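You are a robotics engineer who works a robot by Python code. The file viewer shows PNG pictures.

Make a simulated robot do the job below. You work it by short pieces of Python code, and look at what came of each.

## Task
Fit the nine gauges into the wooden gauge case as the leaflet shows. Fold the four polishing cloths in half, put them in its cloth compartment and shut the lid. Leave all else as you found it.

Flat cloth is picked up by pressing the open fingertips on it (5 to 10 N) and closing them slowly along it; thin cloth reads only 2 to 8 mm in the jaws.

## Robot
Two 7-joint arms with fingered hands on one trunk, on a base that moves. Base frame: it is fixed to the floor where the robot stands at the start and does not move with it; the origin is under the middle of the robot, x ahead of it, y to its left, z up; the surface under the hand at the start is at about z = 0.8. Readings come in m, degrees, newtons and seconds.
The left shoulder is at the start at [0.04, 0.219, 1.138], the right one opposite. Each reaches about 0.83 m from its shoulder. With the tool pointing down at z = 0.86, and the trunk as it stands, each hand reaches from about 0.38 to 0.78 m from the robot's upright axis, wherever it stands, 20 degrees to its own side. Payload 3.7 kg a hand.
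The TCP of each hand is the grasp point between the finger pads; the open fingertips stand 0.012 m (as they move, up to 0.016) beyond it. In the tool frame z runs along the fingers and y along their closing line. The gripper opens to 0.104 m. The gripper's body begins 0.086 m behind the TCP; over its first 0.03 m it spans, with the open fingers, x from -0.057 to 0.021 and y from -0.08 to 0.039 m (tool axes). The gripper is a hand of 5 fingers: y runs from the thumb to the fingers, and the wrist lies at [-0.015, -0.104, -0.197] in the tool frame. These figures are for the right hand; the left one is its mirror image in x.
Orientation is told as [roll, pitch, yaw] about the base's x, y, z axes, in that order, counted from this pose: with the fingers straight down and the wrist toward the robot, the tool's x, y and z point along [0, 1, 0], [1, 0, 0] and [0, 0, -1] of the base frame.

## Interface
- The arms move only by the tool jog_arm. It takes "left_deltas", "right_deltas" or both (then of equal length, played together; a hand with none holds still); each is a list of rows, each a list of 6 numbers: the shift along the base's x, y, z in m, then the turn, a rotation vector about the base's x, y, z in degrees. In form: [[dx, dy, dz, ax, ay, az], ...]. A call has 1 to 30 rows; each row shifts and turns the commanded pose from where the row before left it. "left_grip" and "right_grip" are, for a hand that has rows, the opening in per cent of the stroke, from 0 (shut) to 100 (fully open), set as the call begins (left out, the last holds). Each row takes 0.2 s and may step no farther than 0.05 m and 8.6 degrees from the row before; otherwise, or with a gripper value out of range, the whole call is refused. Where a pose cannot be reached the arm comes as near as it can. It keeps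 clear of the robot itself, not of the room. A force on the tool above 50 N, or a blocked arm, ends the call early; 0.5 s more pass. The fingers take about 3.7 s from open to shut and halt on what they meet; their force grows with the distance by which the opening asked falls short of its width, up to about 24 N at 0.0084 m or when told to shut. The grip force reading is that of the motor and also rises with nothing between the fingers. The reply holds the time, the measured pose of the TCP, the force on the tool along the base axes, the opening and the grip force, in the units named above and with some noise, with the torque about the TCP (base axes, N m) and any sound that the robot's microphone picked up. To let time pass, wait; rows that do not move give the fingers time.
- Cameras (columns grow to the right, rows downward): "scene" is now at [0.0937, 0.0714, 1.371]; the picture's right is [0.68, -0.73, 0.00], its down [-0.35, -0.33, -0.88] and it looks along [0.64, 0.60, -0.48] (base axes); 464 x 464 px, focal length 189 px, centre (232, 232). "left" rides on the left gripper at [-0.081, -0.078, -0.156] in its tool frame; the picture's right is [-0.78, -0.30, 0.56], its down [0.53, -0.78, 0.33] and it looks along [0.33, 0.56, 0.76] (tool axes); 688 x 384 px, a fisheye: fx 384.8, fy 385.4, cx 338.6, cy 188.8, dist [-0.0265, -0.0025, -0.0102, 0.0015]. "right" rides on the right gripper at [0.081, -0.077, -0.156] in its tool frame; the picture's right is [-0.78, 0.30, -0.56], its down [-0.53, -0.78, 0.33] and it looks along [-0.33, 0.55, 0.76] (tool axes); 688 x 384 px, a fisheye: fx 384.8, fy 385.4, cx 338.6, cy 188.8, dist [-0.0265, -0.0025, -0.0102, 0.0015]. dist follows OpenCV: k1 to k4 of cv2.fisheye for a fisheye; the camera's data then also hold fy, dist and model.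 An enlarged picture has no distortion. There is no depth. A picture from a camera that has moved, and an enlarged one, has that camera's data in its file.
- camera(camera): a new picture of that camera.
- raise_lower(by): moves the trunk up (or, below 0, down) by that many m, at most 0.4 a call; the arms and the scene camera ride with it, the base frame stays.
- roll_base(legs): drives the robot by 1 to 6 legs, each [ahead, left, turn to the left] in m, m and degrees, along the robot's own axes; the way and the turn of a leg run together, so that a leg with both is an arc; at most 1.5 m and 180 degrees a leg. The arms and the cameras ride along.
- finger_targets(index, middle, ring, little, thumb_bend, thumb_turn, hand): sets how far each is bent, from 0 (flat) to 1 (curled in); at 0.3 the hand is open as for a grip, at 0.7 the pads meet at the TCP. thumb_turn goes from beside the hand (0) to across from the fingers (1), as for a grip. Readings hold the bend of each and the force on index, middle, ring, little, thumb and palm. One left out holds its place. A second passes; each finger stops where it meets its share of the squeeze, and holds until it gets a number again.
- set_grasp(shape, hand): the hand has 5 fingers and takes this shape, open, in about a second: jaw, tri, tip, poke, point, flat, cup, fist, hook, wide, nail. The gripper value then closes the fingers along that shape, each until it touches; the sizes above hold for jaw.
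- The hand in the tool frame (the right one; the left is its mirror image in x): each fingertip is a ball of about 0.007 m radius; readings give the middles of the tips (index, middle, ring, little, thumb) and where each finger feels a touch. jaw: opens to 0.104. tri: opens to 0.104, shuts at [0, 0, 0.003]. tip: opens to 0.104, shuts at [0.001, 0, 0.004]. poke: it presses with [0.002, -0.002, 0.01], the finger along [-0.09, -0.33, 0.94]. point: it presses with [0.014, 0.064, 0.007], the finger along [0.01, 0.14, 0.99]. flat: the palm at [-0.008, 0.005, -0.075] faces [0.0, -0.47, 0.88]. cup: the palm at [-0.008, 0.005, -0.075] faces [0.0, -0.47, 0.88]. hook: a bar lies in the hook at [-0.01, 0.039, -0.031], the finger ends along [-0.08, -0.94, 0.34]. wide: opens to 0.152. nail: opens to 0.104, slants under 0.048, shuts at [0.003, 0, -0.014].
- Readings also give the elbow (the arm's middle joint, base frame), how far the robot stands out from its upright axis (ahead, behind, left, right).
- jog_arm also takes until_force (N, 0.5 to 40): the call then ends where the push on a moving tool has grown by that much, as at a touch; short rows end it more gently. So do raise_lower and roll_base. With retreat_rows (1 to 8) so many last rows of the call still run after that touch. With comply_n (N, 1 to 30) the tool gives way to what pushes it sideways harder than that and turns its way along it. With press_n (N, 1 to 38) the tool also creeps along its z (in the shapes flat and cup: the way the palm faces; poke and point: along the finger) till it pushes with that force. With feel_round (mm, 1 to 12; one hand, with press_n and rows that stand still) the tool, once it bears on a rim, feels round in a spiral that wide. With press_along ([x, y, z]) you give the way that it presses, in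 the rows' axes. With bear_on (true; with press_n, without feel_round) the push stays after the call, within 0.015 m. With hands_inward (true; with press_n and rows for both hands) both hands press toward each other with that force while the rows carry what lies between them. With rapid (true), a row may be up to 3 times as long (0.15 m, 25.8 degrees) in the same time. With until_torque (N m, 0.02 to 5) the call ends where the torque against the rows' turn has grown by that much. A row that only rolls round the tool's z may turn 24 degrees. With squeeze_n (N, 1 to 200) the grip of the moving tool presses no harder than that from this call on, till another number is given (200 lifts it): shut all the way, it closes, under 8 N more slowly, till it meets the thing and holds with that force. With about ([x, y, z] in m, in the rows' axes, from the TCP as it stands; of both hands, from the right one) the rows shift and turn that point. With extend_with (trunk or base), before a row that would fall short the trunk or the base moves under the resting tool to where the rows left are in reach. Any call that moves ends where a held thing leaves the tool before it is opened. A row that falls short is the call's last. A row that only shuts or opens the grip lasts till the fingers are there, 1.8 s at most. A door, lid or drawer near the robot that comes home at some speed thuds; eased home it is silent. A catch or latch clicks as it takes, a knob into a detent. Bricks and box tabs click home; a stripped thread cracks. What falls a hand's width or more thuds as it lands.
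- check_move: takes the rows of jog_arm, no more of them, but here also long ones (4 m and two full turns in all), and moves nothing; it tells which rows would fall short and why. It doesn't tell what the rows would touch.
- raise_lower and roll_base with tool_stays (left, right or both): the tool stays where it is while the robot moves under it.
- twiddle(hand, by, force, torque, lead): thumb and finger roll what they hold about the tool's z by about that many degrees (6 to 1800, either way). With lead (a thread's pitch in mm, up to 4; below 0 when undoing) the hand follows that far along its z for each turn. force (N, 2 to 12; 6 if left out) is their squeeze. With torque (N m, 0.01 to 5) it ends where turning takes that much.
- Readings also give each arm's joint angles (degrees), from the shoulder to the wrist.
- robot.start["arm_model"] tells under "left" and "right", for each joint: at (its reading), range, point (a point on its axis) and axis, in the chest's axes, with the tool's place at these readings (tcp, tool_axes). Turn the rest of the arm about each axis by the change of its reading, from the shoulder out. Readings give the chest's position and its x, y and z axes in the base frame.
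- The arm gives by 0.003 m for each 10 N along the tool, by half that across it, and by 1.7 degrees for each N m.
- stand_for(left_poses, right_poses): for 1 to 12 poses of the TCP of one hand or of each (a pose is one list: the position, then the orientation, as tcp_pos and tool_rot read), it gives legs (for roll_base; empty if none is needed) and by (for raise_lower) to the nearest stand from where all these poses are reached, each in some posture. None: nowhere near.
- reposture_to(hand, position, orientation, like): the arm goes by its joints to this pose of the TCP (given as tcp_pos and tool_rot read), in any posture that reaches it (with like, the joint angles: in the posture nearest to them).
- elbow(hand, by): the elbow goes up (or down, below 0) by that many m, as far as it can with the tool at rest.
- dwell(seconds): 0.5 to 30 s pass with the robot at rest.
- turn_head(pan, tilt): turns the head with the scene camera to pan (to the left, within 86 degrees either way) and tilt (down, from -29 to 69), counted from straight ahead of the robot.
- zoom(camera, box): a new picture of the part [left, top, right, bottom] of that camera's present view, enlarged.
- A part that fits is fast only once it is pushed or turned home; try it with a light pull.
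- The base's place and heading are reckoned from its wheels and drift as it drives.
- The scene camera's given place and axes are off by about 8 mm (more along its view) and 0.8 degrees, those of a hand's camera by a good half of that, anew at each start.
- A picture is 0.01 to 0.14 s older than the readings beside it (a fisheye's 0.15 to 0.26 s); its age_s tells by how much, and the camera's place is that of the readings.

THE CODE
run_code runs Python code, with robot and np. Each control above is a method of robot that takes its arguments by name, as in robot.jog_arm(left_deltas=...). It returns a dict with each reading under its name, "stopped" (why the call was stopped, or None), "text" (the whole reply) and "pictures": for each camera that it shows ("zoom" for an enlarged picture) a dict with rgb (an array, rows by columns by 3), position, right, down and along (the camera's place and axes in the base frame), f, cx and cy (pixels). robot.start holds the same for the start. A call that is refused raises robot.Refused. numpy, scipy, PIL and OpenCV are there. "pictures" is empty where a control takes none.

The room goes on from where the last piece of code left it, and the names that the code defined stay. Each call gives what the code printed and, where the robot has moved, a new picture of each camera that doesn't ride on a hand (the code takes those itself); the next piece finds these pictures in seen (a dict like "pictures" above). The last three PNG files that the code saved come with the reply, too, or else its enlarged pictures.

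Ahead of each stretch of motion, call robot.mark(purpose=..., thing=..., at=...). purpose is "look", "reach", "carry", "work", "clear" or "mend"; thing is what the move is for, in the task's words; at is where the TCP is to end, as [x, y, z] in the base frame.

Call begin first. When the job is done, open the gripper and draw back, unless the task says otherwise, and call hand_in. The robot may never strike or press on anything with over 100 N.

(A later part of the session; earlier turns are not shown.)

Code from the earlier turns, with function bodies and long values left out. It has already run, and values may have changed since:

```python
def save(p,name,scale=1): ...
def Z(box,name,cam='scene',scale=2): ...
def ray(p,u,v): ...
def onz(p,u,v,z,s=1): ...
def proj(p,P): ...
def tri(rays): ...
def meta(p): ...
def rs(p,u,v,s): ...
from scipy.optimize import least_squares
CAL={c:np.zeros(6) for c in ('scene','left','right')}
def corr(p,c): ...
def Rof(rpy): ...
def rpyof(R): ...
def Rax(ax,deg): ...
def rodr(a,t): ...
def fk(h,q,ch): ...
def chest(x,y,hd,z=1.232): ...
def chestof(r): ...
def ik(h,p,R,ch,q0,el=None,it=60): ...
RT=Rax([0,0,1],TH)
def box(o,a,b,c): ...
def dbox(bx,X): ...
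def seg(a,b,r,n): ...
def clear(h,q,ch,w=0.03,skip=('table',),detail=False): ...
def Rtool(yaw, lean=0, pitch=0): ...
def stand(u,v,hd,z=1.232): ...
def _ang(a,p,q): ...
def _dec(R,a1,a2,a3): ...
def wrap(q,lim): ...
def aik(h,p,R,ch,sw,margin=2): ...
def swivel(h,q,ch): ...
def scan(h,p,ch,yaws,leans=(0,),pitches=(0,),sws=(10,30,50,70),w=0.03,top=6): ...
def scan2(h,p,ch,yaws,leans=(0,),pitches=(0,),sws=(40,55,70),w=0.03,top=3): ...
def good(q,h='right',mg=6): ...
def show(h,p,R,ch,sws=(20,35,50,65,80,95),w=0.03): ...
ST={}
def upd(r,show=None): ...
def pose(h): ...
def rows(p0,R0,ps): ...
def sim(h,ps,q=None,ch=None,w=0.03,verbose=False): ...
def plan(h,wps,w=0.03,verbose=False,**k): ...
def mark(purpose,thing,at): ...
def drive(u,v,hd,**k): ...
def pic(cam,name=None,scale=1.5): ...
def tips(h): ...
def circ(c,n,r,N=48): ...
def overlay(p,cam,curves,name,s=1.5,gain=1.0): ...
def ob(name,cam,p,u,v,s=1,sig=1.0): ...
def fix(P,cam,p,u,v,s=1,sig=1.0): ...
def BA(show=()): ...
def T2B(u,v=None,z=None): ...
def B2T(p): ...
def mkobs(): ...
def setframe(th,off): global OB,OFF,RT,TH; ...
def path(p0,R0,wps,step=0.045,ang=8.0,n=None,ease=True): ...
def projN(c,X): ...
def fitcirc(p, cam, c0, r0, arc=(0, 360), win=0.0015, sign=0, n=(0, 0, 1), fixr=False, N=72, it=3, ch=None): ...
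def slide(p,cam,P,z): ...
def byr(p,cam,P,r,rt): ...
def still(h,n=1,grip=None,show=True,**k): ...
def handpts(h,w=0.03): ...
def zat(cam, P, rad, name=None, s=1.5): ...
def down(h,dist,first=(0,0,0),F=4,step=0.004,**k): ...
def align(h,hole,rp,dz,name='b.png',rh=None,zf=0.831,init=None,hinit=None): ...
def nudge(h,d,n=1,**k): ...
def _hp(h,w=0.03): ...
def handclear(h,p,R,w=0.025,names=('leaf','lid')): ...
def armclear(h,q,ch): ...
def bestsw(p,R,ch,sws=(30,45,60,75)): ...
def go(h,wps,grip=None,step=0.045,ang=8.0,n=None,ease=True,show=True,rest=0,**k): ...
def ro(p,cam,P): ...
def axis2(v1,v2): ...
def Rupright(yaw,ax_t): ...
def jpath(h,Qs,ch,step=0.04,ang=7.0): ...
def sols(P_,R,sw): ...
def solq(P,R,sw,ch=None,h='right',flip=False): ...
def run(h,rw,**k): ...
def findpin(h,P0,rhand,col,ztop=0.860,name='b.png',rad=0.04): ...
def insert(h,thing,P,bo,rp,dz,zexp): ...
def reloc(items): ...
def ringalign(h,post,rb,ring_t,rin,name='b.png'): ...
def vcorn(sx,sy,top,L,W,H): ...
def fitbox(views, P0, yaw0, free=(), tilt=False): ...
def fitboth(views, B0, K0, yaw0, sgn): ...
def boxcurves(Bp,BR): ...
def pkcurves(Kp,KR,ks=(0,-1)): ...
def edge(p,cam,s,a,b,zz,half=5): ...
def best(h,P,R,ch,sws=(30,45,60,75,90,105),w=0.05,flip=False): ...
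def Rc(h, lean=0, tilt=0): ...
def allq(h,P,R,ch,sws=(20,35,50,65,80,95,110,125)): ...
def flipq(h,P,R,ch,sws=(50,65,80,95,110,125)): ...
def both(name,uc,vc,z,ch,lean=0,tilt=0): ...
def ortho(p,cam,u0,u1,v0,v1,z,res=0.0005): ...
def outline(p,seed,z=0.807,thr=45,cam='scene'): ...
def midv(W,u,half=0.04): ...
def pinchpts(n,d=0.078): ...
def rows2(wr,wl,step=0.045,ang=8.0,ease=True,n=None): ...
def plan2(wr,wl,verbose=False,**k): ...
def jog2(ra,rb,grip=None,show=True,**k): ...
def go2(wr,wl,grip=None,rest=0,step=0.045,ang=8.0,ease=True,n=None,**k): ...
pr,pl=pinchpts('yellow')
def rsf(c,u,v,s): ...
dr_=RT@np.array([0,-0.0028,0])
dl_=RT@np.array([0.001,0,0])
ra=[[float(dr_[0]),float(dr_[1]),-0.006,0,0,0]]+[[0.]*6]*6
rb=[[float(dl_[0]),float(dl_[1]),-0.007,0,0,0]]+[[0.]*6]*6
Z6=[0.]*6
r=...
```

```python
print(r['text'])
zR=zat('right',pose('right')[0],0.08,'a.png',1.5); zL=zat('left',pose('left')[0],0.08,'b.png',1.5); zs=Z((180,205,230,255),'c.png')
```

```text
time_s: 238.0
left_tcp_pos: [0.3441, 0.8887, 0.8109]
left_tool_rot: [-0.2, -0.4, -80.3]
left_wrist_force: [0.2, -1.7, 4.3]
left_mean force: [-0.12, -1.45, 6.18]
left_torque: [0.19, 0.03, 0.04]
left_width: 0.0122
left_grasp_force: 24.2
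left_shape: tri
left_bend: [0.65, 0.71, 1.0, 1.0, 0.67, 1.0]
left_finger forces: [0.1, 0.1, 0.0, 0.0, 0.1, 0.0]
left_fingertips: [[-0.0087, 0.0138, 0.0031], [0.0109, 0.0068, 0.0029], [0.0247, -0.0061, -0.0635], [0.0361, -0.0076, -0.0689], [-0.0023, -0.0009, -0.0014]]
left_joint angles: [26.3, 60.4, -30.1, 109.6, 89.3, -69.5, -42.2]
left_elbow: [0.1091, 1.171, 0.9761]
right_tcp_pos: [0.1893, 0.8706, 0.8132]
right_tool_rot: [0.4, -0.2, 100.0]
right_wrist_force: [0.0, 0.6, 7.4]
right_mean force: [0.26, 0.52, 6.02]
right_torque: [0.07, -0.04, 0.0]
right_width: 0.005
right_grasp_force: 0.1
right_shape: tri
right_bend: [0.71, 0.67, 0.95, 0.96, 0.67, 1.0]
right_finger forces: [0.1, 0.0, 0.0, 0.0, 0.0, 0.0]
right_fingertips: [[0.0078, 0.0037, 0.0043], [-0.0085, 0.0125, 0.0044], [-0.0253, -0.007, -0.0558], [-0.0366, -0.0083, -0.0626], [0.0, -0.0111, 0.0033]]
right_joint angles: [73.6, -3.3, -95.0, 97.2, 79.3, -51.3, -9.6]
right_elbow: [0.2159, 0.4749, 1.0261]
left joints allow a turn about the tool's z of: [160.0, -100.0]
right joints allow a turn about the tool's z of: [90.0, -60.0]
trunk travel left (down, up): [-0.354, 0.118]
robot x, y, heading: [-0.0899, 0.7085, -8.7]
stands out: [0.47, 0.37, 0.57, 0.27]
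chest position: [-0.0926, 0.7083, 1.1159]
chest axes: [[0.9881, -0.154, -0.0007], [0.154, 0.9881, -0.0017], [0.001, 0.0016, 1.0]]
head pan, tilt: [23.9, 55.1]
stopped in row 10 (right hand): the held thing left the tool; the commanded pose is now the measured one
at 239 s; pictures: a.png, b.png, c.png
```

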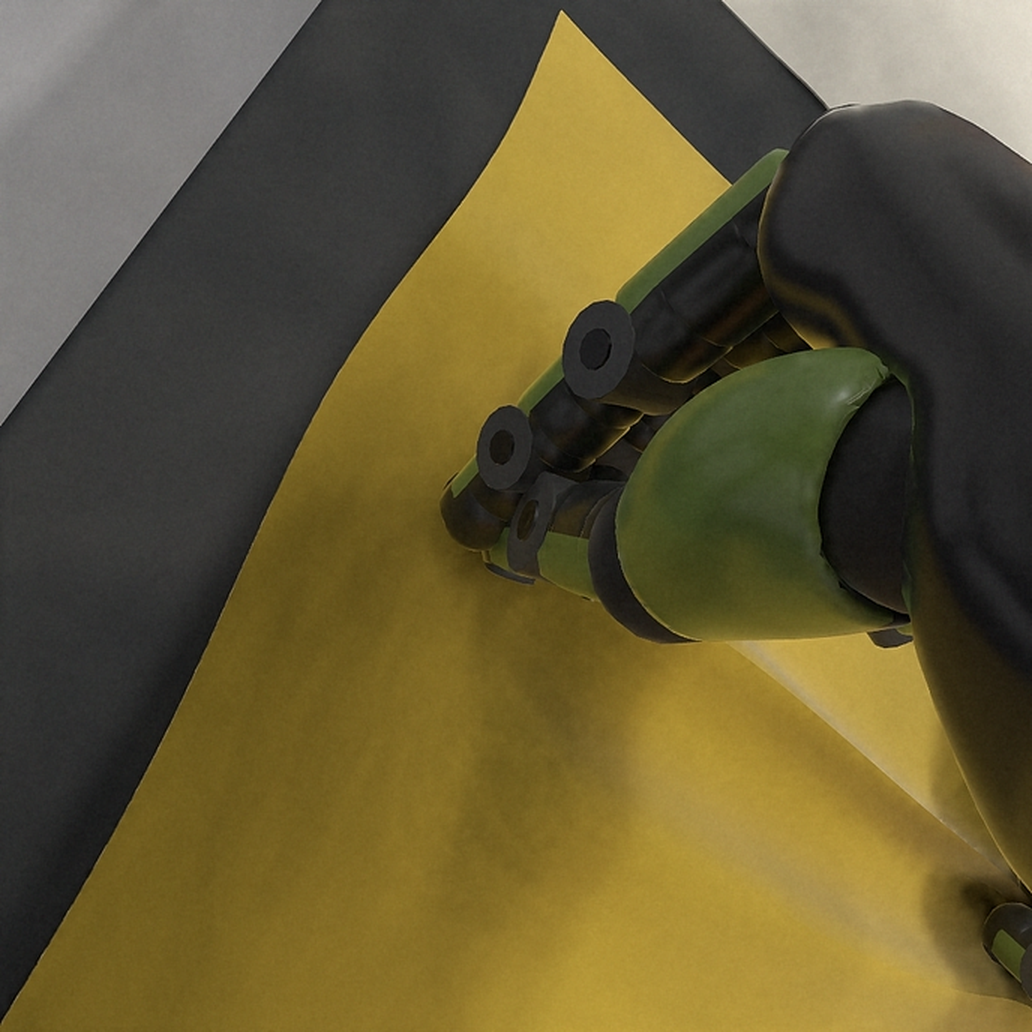

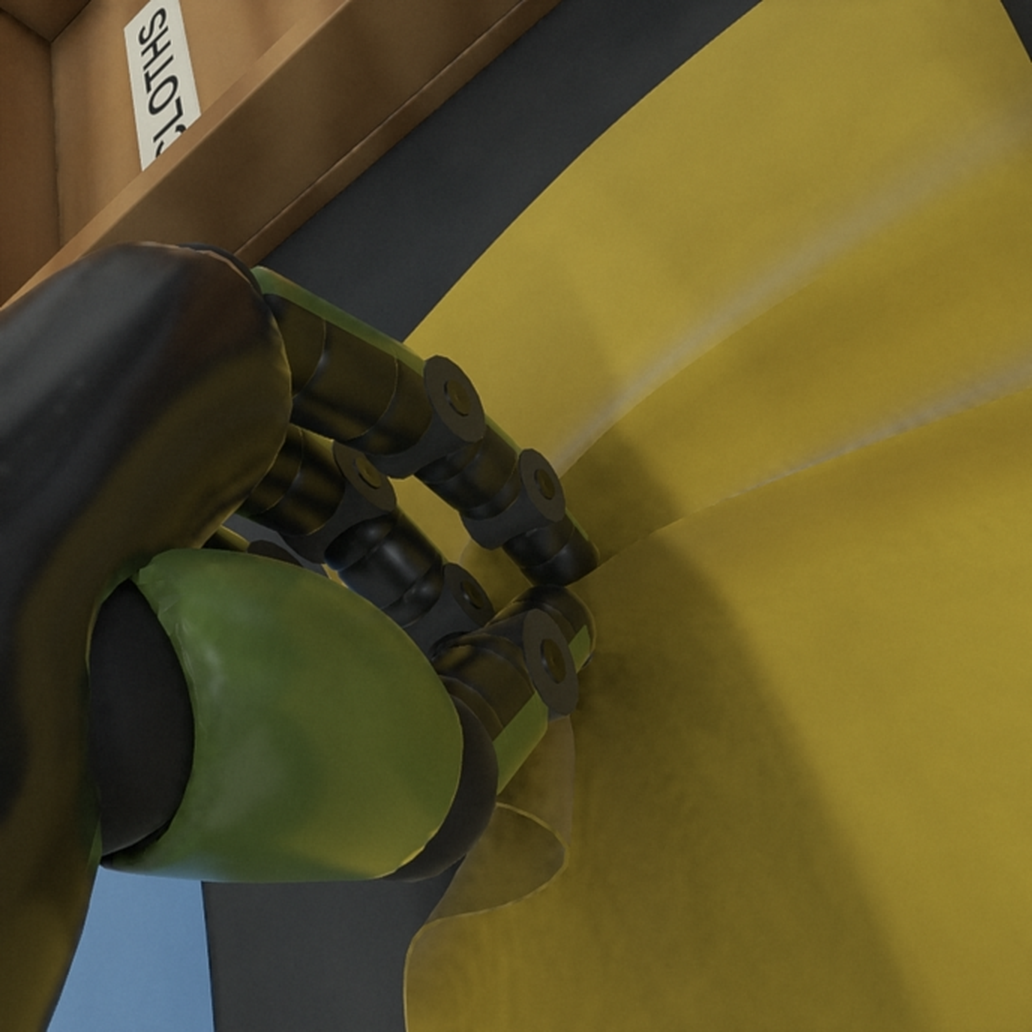

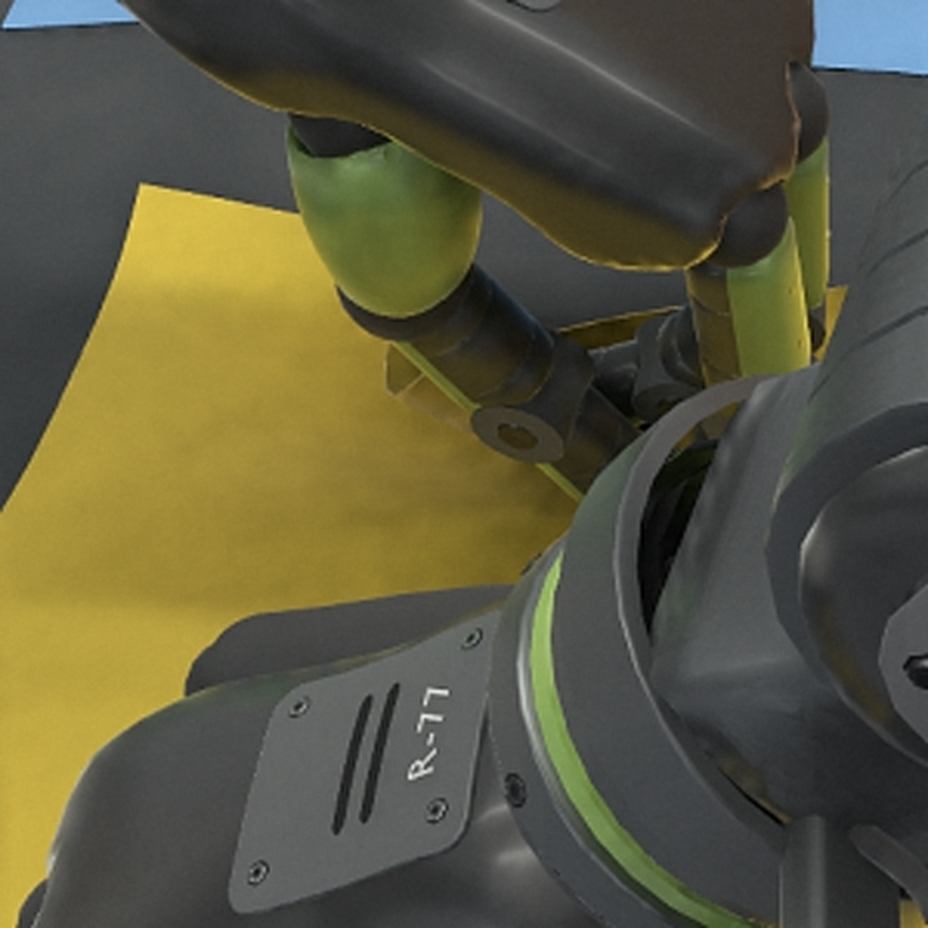

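```python
P,R=pose('right')
mark('mend','yellow polishing cloth: pinch again with the right hand',P)
d=RT@np.array([0.002,0,0])
r=upd(robot.jog_arm(right_deltas=[[0,0,0.009,0,0,0]]),'r')
r=upd(robot.jog_arm(right_deltas=[[float(d[0]),float(d[1]),0,0,0,0]],right_grip=75),'r')
r=still('right',4,grip=75)
r=upd(robot.jog_arm(right_deltas=[Z6]*7,press_n=6),'r')
print(ST['right_torque'],r.get('right_touch'))
z0=zat('right',pose('right')[0],0.09,'a.png',1.2)
r=upd(robot.jog_arm(right_deltas=[Z6]*7,right_grip=38,press_n=6),'r')
print(ST['right_torque'],r.get('right_touch'),ST['right_fingertips'])
z1=zat('right',pose('right')[0],0.09,'b.png',1.2);zs=Z((150,200,270,320),'c.png')
```

```text
right T [0.306  0.8082 0.8186] rot [0.5, 0.0, 100.0] F [0.0, -0.3, 0.1] w 0.0 gf 20.0 ff [0.0, 0.0, 0.1, 0.0, 0.0, 0.1] q [72.9, -3.1, -93.1, 97.7, 78.9, -53.5, -9.5] sw 101
>> None ["right joints allow a turn about the tool's z of: [90.0, -60.0]"]
right T [0.3082 0.8075 0.8187] rot [0.4, 0.0, 100.0] F [-0.1, -0.3, 0.0] w 0.0452 gf 0.0 ff [0.0, 0.0, 0.1, 0.0, 0.0, 0.1] q [72.9, -3.1, -93.0, 97.3, 79.2, -53.5, -10.0] sw 101
>> None ["right joints allow a turn about the tool's z of: [90.0, -60.0]"]
right T [0.3081 0.8075 0.8187] rot [0.4, 0.0, 100.0] F [-0.2, -0.3, 0.1] w 0.0775 gf 0.1 ff [0.0, 0.0, 0.1, 0.0, 0.1, 0.1] q [72.9, -3.1, -93.0, 97.3, 79.2, -53.5, -10.0] sw 101
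>> None ["right joints allow a turn about the tool's z of: [90.0, -60.0]"]
right T [0.3082 0.8086 0.8127] rot [0.3, -0.5, 100.0] F [-0.3, -0.7, 6.7] w 0.0769 gf 0.1 ff [0.0, 0.0, 0.1, 0.0, 0.0, 0.1] q [72.0, -3.0, -93.5, 97.0, 78.5, -52.7, -10.4] sw 102
>> None ["right joints allow a turn about the tool's z of: [90.0, -60.0]"]
[0.24, -0.06, -0.02] None
right T [0.3078 0.8088 0.8122] rot [0.4, -0.3, 100.0] F [-0.4, 1.7, 5.9] w 0.0218 gf 1.6 ff [0.0, 0.0, 0.1, 0.0, 0.1, 0.0] q [72.1, -3.1, -93.5, 96.8, 78.6, -52.9, -10.4] sw 101
>> None ["right joints allow a turn about the tool's z of: [90.0, -60.0]"]
[0.03, 0.02, -0.01] None [[0.009, 0.0121, 0.0024], [-0.0083, 0.0189, 0.003], [-0.0251, -0.0064, -0.0633], [-0.0358, -0.0074, -0.0692], [0.0013, -0.012, 0.0015]]
at 246 s; pictures: scene, a.png, b.png, c.png
```

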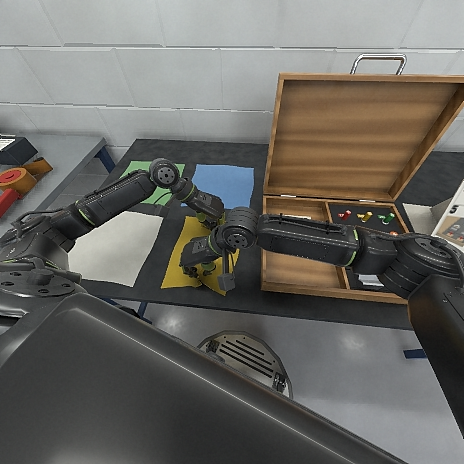

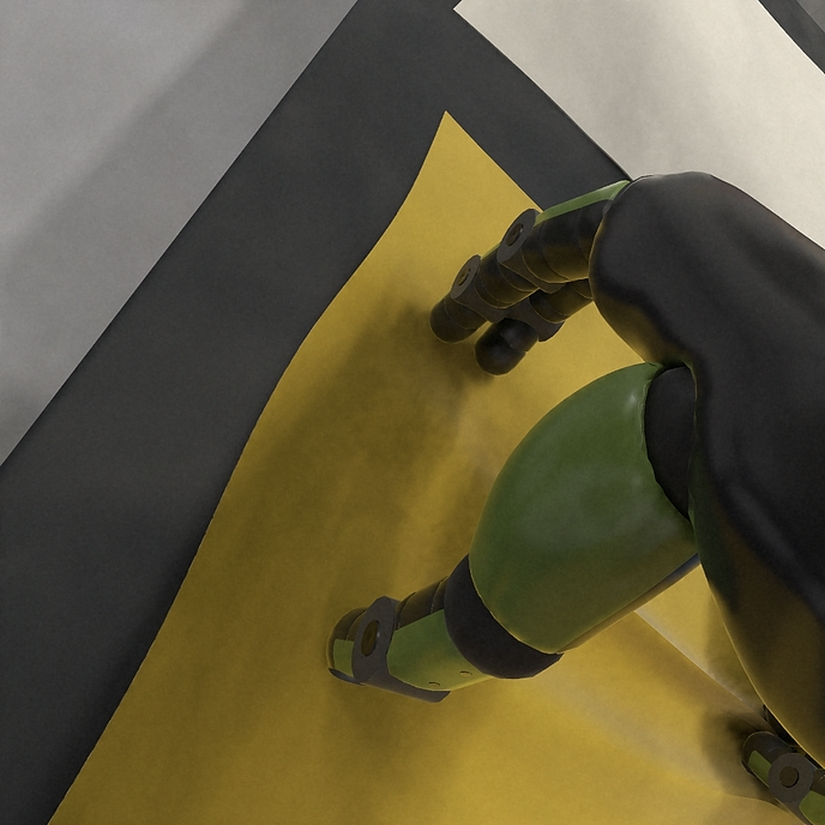

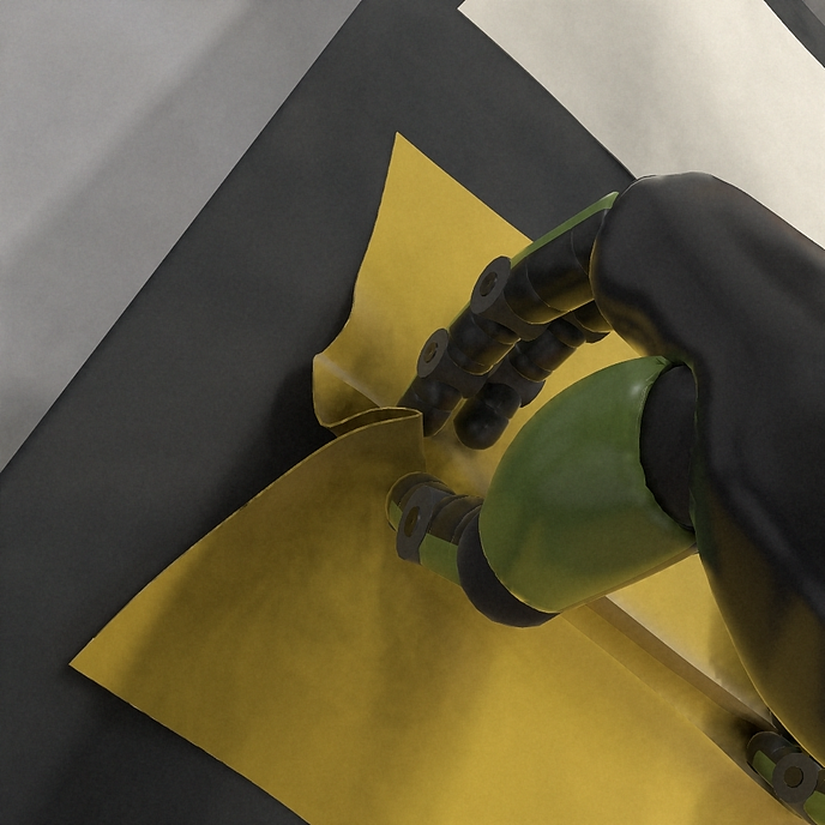

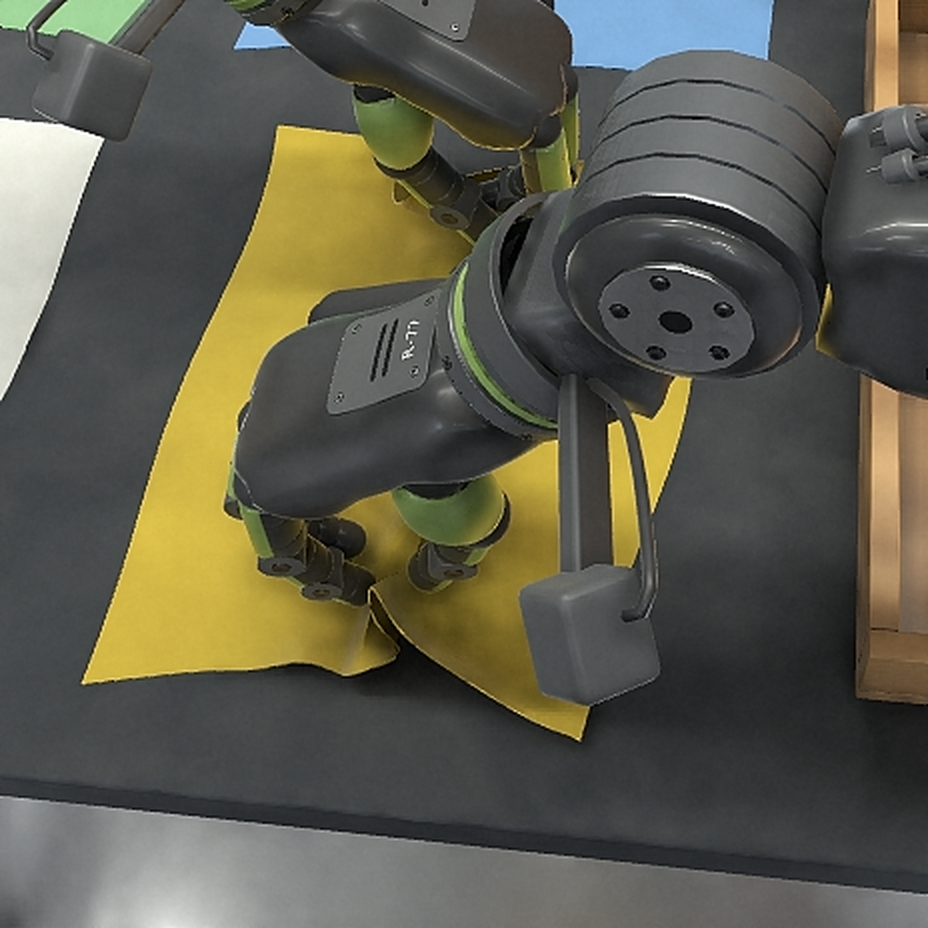

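```python
r=upd(robot.jog_arm(right_deltas=[Z6]*5,right_grip=0,press_n=6),'r')
print(ST['right_torque'],r.get('right_touch'),ST['right_fingertips'],ST['left_grasp_force'],ST['left_width'],ST['left_fingertips'])
z1=zat('right',pose('right')[0],0.07,'b.png',1.2);zs=Z((170,250,240,320),'c.png')
```

```text
right T [0.3081 0.8089 0.8132] rot [0.4, -0.4, 100.0] F [0.4, 0.8, 8.1] w 0.0046 gf 19.9 ff [0.1, 0.1, 0.1, 0.1, 0.0, 0.1] q [72.1, -3.1, -93.4, 96.9, 78.6, -52.9, -10.4] sw 101
>> None ["right joints allow a turn about the tool's z of: [90.0, -60.0]"]
[0.07, -0.03, -0.02] None [[0.011, 0.0058, 0.0037], [-0.0102, 0.0064, 0.0003], [-0.0255, -0.0048, -0.0651], [-0.0369, -0.0053, -0.0703], [0.0003, -0.0038, -0.0005]] 23.8 0.004 [[-0.0089, 0.014, 0.0042], [0.0094, -0.0056, -0.0035], [0.0246, -0.004, -0.0662], [0.0366, -0.0067, -0.0693], [-0.0039, 0.0016, -0.0015]]
at 248 s; pictures: scene, b.png, c.png
```

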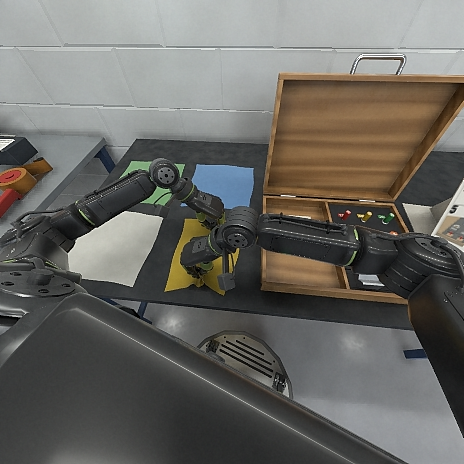

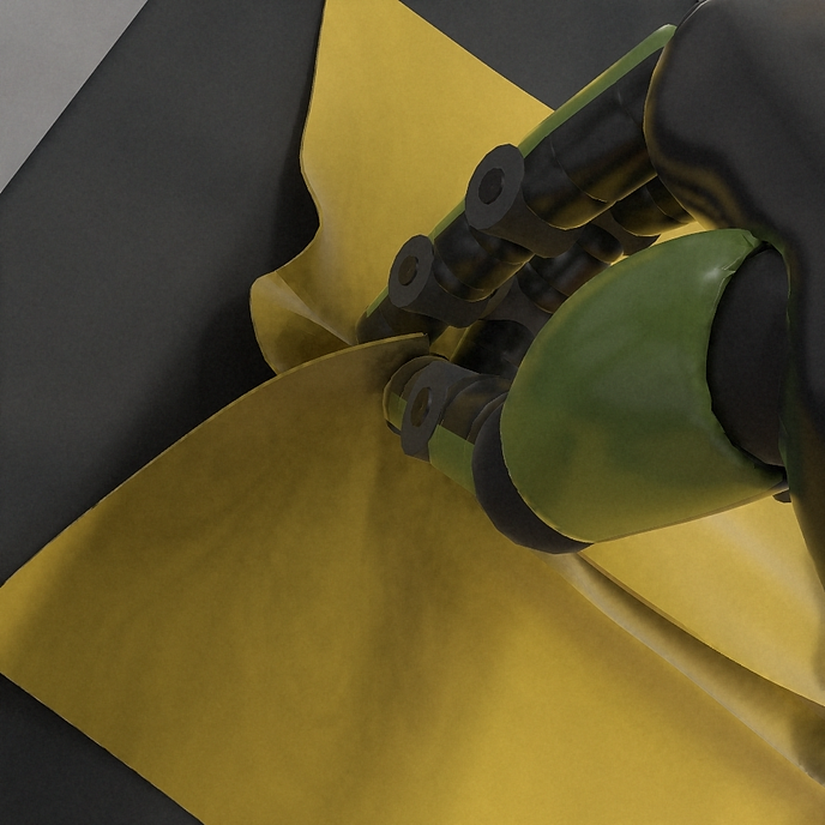

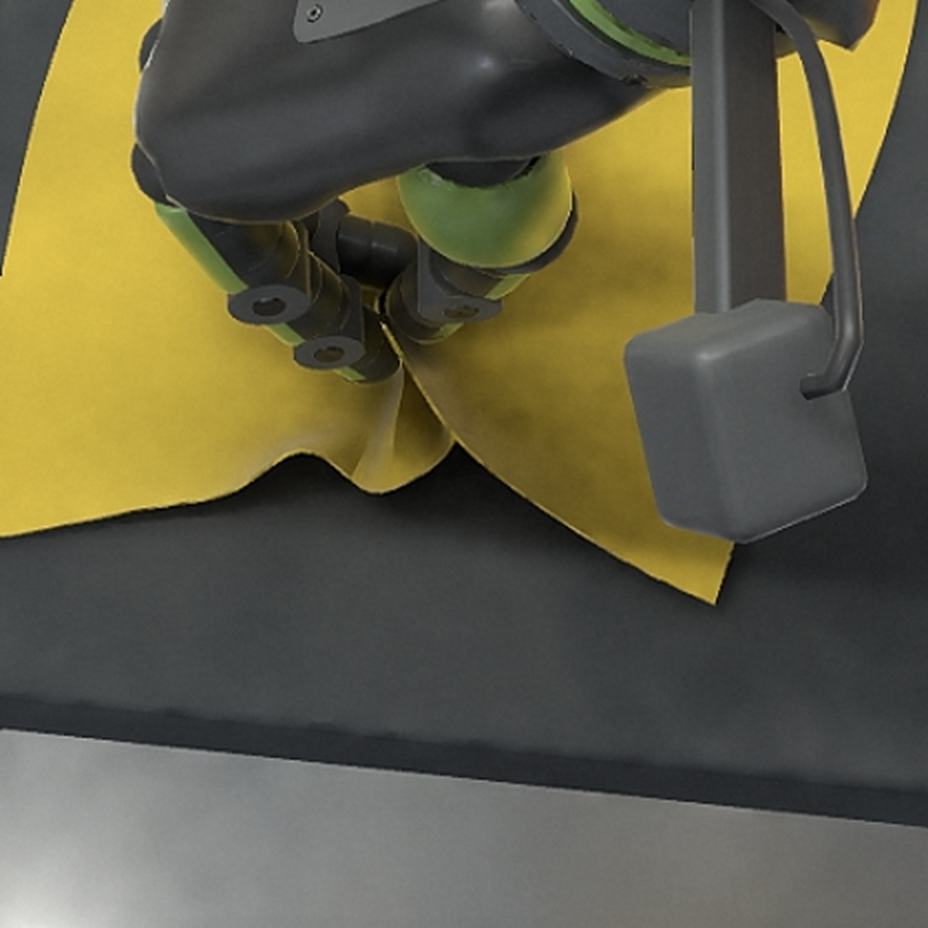

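```python
Pr_,Rr_=pose('right');Pl_,Rl_=pose('left')
mark('work','yellow polishing cloth: lift by its middle line so that it folds in half',Pr_+[0,0,0.15])
dz=[0.006,0.01,0.014,0.018,0.02,0.02,0.02,0.018,0.014,0.01]
ra=[[0,0,x,0,0,0] for x in dz]+[Z6]
r=jog2(ra,ra)
pR=pic('right','a.png',1.5);pL=pic('left','b.png',1.5);zs=Z((110,150,290,330),'c.png')
```

```text
right T [0.3084 0.8081 0.96  ] rot [0.5, 0.1, 100.0] F [0.5, -0.2, -0.1] w 0.0 gf 20.0 ff [0.0, 0.0, 0.1, 0.1, 0.0, 0.1] q [95.2, -3.6, -86.7, 99.8, 99.8, -55.3, -6.4] sw 88
left T [0.4622 0.8012 0.9597] rot [-0.3, -0.2, -80.4] F [-0.4, -0.3, 0.8] w 0.004 gf 23.3 ff [0.0, 0.1, 0.0, 0.1, 0.0, 0.1] q [46.8, 61.0, -26.2, 112.8, 99.5, -87.3, -28.8] sw 120
>> None ["left joints allow a turn about the tool's z of: [160.0, -100.0]", "right joints allow a turn about the tool's z of: [100.0, -70.0]"]
at 254 s; pictures: scene, a.png, b.png, c.png
```

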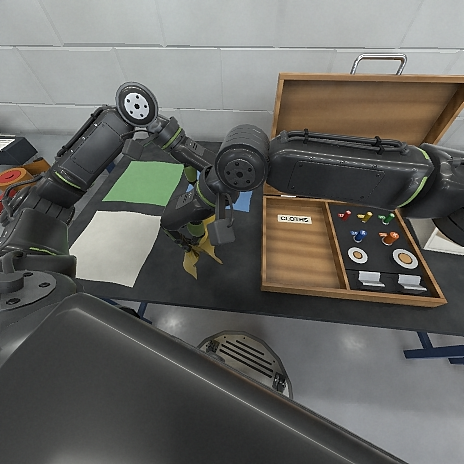

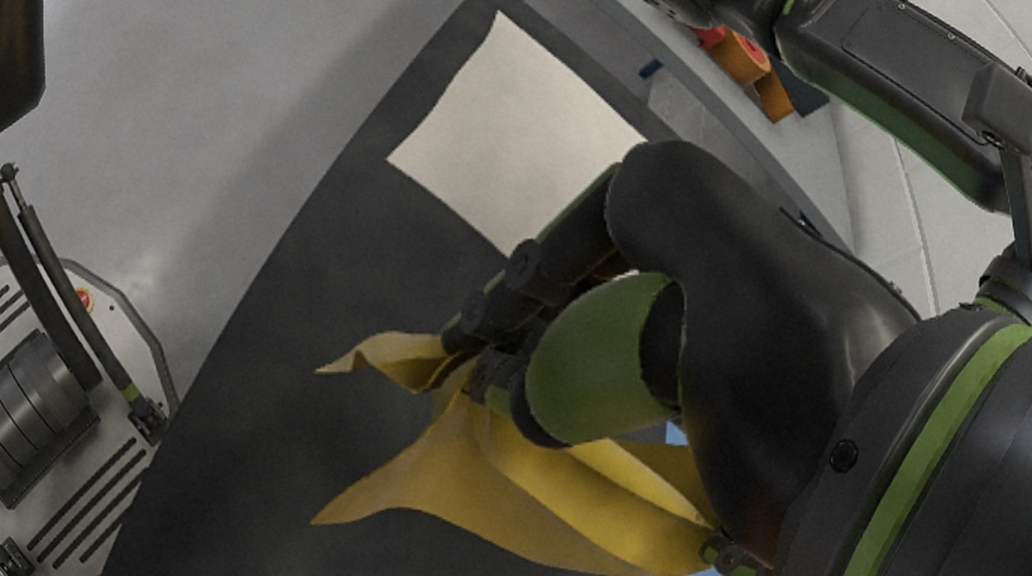

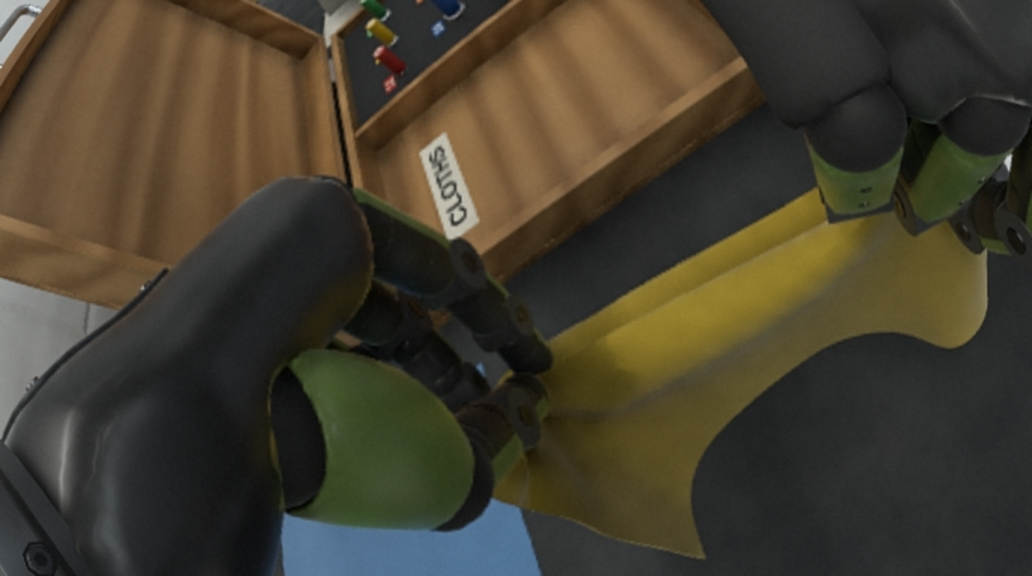

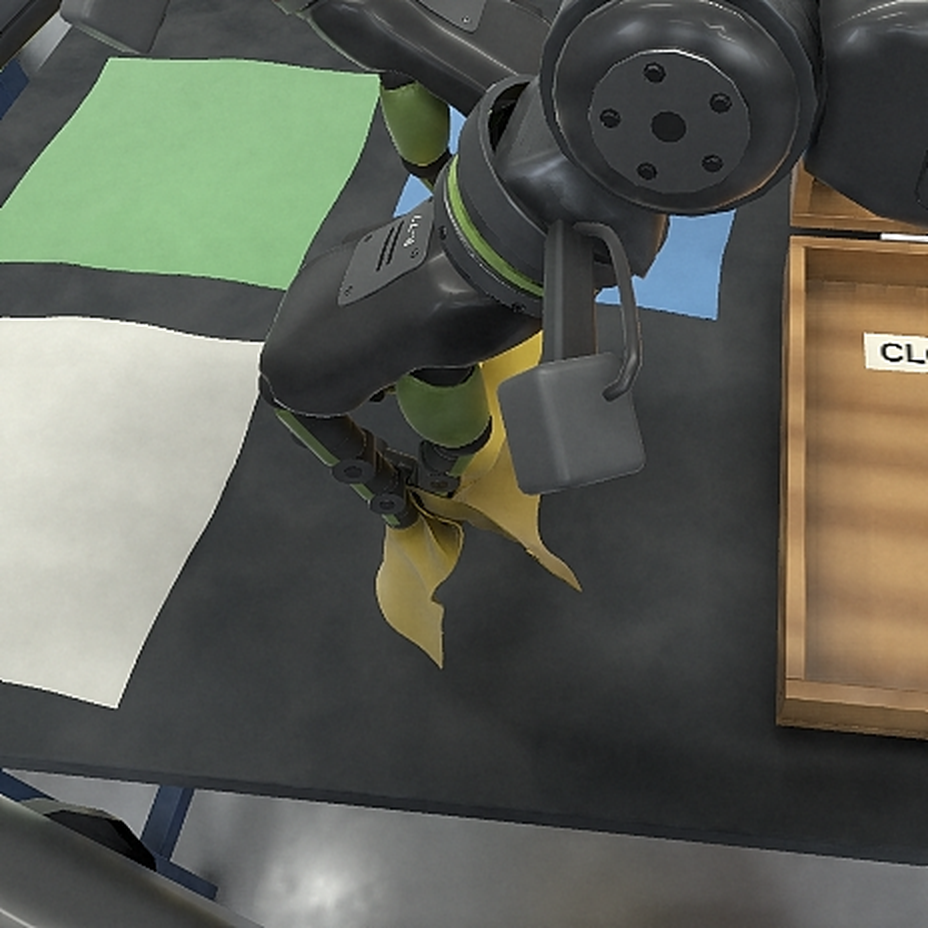

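```python
def tri2(obs):
    def f(x):
        res=[]
        for p,cam,u,v,s in obs: res+=list((proj(corr(p,CAL[cam]),x)+.5)*s-.5-[u,v])
        return res
    o=least_squares(f,(pose('right')[0]+pose('left')[0])/2-[0,0,0.06]);return B2T(o.x),np.abs(o.fun).max().round(1)
print('NL',tri2([(zs,'scene',442,668,2),(pR,'right',315,372,1.5)]))
print('NR',tri2([(zs,'scene',582,590,2),(pR,'right',310,523,1.5)]))
print(CAL)
zR=zat('right',T2B(0.35,0.80,0.90),0.15,'a.png',1.5); zL=zat('left',T2B(0.42,0.82,0.90),0.15,'b.png',1.5)
print(ST['right_fingertips'],ST['left_fingertips'])
```

```text
NL (array([0.2756, 0.8118, 0.8497]), np.float64(0.4))
NR (array([0.2832, 0.7381, 0.9342]), np.float64(3.0))
{'scene': array([ 0.0006, -0.0063,  0.0075,  0.0094, -0.0121,  0.004 ]), 'left': array([-0.0011, -0.0005,  0.0126, -0.0019,  0.0064, -0.0015]), 'right': array([ 0.0051,  0.0094, -0.0047,  0.0039,  0.0099,  0.0021])}
[[0.0087, 0.0053, 0.0055], [-0.0092, 0.0063, 0.003], [-0.0255, -0.0048, -0.0651], [-0.0369, -0.0053, -0.0703], [-0.001, -0.004, 0.0019]] [[-0.0089, 0.014, 0.0042], [0.0094, -0.0056, -0.0035], [0.0246, -0.004, -0.0662], [0.0366, -0.0067, -0.0693], [-0.0039, 0.0016, -0.0015]]
at 256 s; pictures: a.png, b.png
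```

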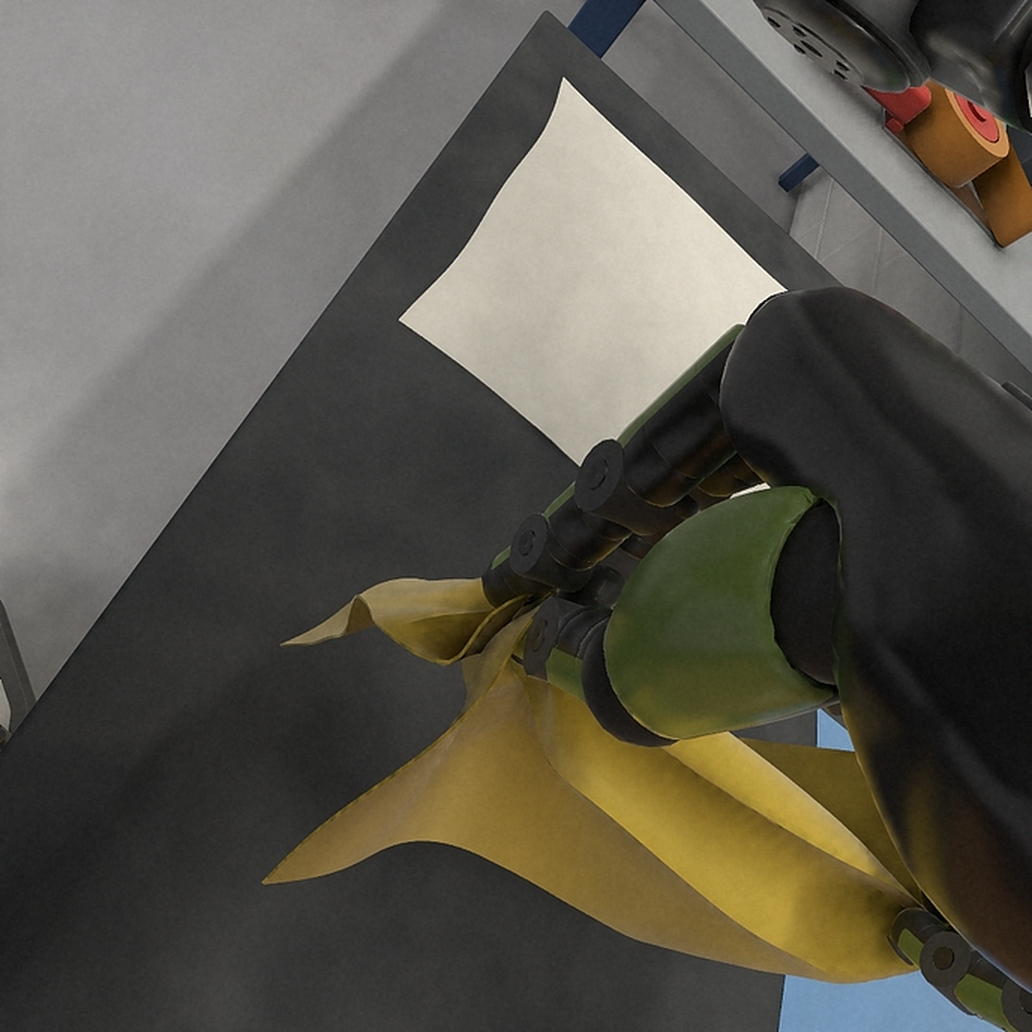

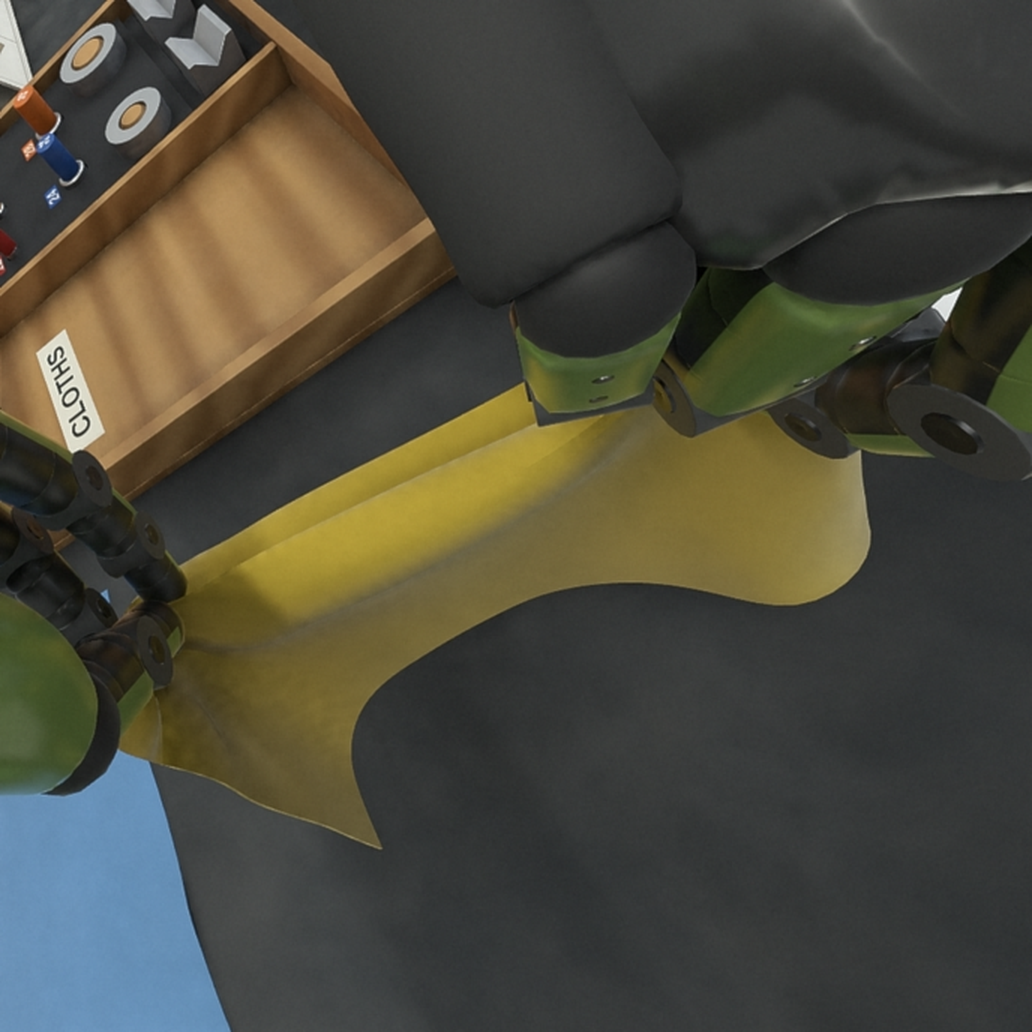

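```python
def pairwps(wp,du=0.0,lean=0):
    # wp: (uc,v,z,tilt); hands keep their present offsets (plus du spread)
    a=B2T(pose('right')[0]);b=B2T(pose('left')[0]);o=(b-a)/2;o[0]+=du/2
    return [(T2B(np.array(w[:3])-o),Rc('right',lean,w[3])) for w in wp],[(T2B(np.array(w[:3])+o),Rc('left',lean,w[3])) for w in wp]
wpA=[(0.405,0.72,0.975,0),(0.4345,0.52,0.972,0),(0.4345,0.475,0.945,0)]
wpB=[(0.4345,0.478,0.92,-3),(0.4345,0.51,0.887,-10),(0.4345,0.555,0.858,-17),(0.4345,0.588,0.845,-20)]
wr,wl=pairwps(wpA+wpB,0.006);plan2(wr,wl,verbose=True,step=0.03)
```

```text
0 [0.3117 0.7925 0.9638] [ 95.  -1. -86. 101. 101. -56.  -8.] 89 0.277 lid/arm 0.0
1 [0.3175 0.764  0.9705] [ 95.   3. -85. 103. 103. -58. -11.] 90 0.27 lid/arm 0.0
2 [0.323  0.735  0.9747] [ 95.   8. -84. 105. 104. -59. -14.] 91 0.259 lid/hand 0.0
3 [0.3282 0.7057 0.9751] [ 94.  13. -83. 106. 106. -61. -17.] 92 0.247 lid/hand 0.0
4 [0.3338 0.6764 0.975 ] [ 93.  18. -83. 107. 108. -62. -21.] 93 0.237 lid/hand 0.0
5 [0.3394 0.6471 0.9748] [ 92.  22. -82. 107. 110. -64. -25.] 94 0.23 lid/hand 0.0
6 [0.3447 0.6178 0.9745] [ 91.  26. -81. 107. 111. -66. -30.] 95 0.223 lid/hand 0.0
7 [0.3494 0.5883 0.974 ] [ 90.  30. -80. 106. 113. -68. -34.] 96 0.218 lid/hand 0.0
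8 [0.3528 0.5587 0.9733] [ 90.  34. -79. 105. 115. -71. -39.] 97 0.215 lid/hand 0.0
9 [0.3545 0.529  0.9724] [ 89.  37. -78. 104. 117. -73. -43.] 98 0.213 lid/hand 0.0
10 [0.3546 0.5002 0.9657] [ 88.  41. -78. 103. 117. -75. -48.] 98 0.212 lid/hand 0.0
11 [0.3546 0.4785 0.9465] [ 85.  43. -79. 102. 117. -75. -52.] 98 0.209 lid/hand 0.0
12 [0.3546 0.4824 0.9171] [ 84.  42. -82. 103. 112. -73. -50.] 96 0.203 lid/hand 0.0
13 [0.3546 0.5026 0.8955] [ 85.  38. -85. 105. 106. -71. -45.] 94 0.199 lid/hand 0.0
14 [0.3546 0.5262 0.8774] [ 85.  33. -88. 105. 101. -70. -38.] 93 0.196 lid/hand 0.0
15 [0.3546 0.5515 0.8617] [ 86.  27. -91. 105.  96. -70. -32.] 91 0.193 lid/hand 0.0
16 [0.3546 0.5787 0.8495] [ 86.  21. -93. 104.  93. -70. -27.] 90 0.191 lid/hand 0.0
17 [0.3546 0.5914 0.8451] [ 86.  18. -94. 103.  92. -70. -25.] 89 0.19 lid/hand 0.0
sim worst (np.float64(0.19), 'lid/hand', 17) err 0.0 end q [ 86.  18. -94. 103.  92. -70. -25.] sw 89 rows 18
0 [0.4669 0.7859 0.9635] [ 49.  58. -28. 111.  98. -88. -28.] 122 0.147 lid/hand 0.0
1 [0.475  0.7579 0.9701] [ 54.  53. -31. 109.  95. -90. -25.] 124 0.123 lid/hand 0.0
2 [0.4822 0.7292 0.9743] [ 58.  48. -34. 107.  92. -90. -22.] 126 0.102 lid/hand 0.0
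3 [0.4883 0.7    0.9748] [ 60.  43. -37. 104.  89. -90. -21.] 127 0.085 lid/hand 0.0
4 [0.4942 0.6707 0.9747] [ 63.  38. -39. 101.  86. -90. -20.] 128 0.076 lid/hand 0.0
5 [0.4999 0.6413 0.9745] [ 65.  33. -42.  97.  83. -89. -19.] 129 0.07 lid/hand 0.0
6 [0.5051 0.6119 0.9742] [ 67.  29. -44.  93.  81. -89. -19.] 129 0.065 lid/hand 0.0
7 [0.5095 0.5823 0.9737] [ 69.  24. -45.  88.  79. -88. -19.] 129 0.06 lid/hand 0.0
8 [0.5128 0.5526 0.973 ] [ 70.  20. -47.  83.  77. -86. -19.] 129 0.057 lid/hand 0.0
9 [0.5144 0.5228 0.9721] [ 72.  15. -49.  78.  75. -85. -20.] 129 0.055 lid/hand 0.0
10 [0.5144 0.4938 0.9656] [ 73.  11. -50.  73.  74. -83. -20.] 129 0.054 lid/hand 0.0
11 [0.5144 0.4718 0.9466] [ 72.   8. -52.  69.  72. -80. -21.] 129 0.051 lid/hand 0.0
12 [0.5144 0.4754 0.9171] [ 67.  10. -51.  72.  72. -75. -23.] 131 0.046 lid/hand 0.0
13 [0.5144 0.4955 0.8954] [ 61.  15. -49.  78.  73. -71. -25.] 132 0.043 lid/hand 0.0
14 [0.5144 0.5192 0.8772] [ 55.  20. -47.  83.  75. -67. -29.] 132 0.04 lid/hand 0.0
15 [0.5144 0.5446 0.8614] [ 50.  25. -44.  87.  78. -64. -34.] 132 0.038 lid/hand 0.0
16 [0.5144 0.5718 0.8492] [ 45.  29. -41.  89.  82. -62. -39.] 132 0.036 lid/hand 0.0
17 [0.5144 0.5846 0.8448] [ 43.  31. -39.  90.  84. -61. -41.] 132 0.035 lid/hand 0.0
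sim worst (np.float64(0.035), 'lid/hand', 17) err 0.0 end q [ 43.  31. -39.  90.  84. -61. -41.] sw 132 rows 18
every row is in reach
left fingertips at the last pose, as now bent (base frame): [[0.426, 0.668, 0.845], [0.441, 0.692, 0.845], [0.452, 0.714, 0.905], [0.463, 0.72, 0.908], [0.428, 0.683, 0.846]]
right fingertips at the last pose, as now bent (base frame): [[0.265, 0.665, 0.839], [0.282, 0.671, 0.84], [0.296, 0.685, 0.908], [0.307, 0.689, 0.913], [0.276, 0.66, 0.845]]
at 256 s; pictures: scene
```

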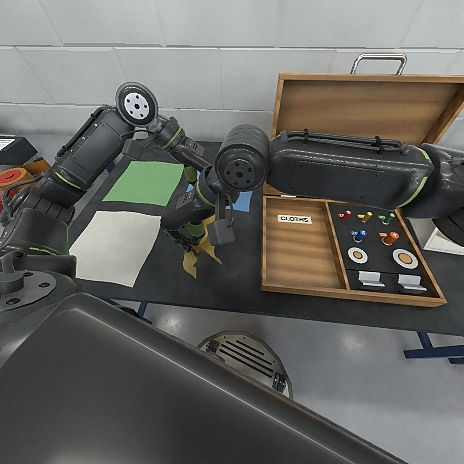

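```python
mark('carry','yellow polishing cloth into the cloth compartment',T2B(0.355,0.59,0.845))
wr,wl=pairwps(wpA+wpB[:2],0.006)
go2(wr,wl,step=0.03)
pR=pic('right','a.png',1.5);pL=pic('left','b.png',1.5);zs=Z((230,170,390,330),'c.png')
```

```text
right T [0.3546 0.5111 0.887 ] rot [0.1, 9.8, 99.7] F [1.8, 0.1, 0.2] w 0.0 gf 20.0 ff [0.0, 0.1, 0.0, 0.1, 0.1, 0.0] q [84.2, 35.8, -85.6, 105.5, 103.4, -71.4, -41.7] sw 94
left T [0.5133 0.5044 0.8869] rot [0.5, -10.0, -80.3] F [-1.9, -0.3, 1.3] w 0.0036 gf 24.3 ff [0.0, 0.1, 0.0, 0.0, 0.0, 0.0] q [57.9, 17.3, -47.1, 81.7, 72.1, -69.7, -26.5] sw 133
>> None ["left joints allow a turn about the tool's z of: [70.0, -100.0]", "right joints allow a turn about the tool's z of: [180.0, -150.0]"]
at 259 s; pictures: scene, a.png, b.png, c.png
```

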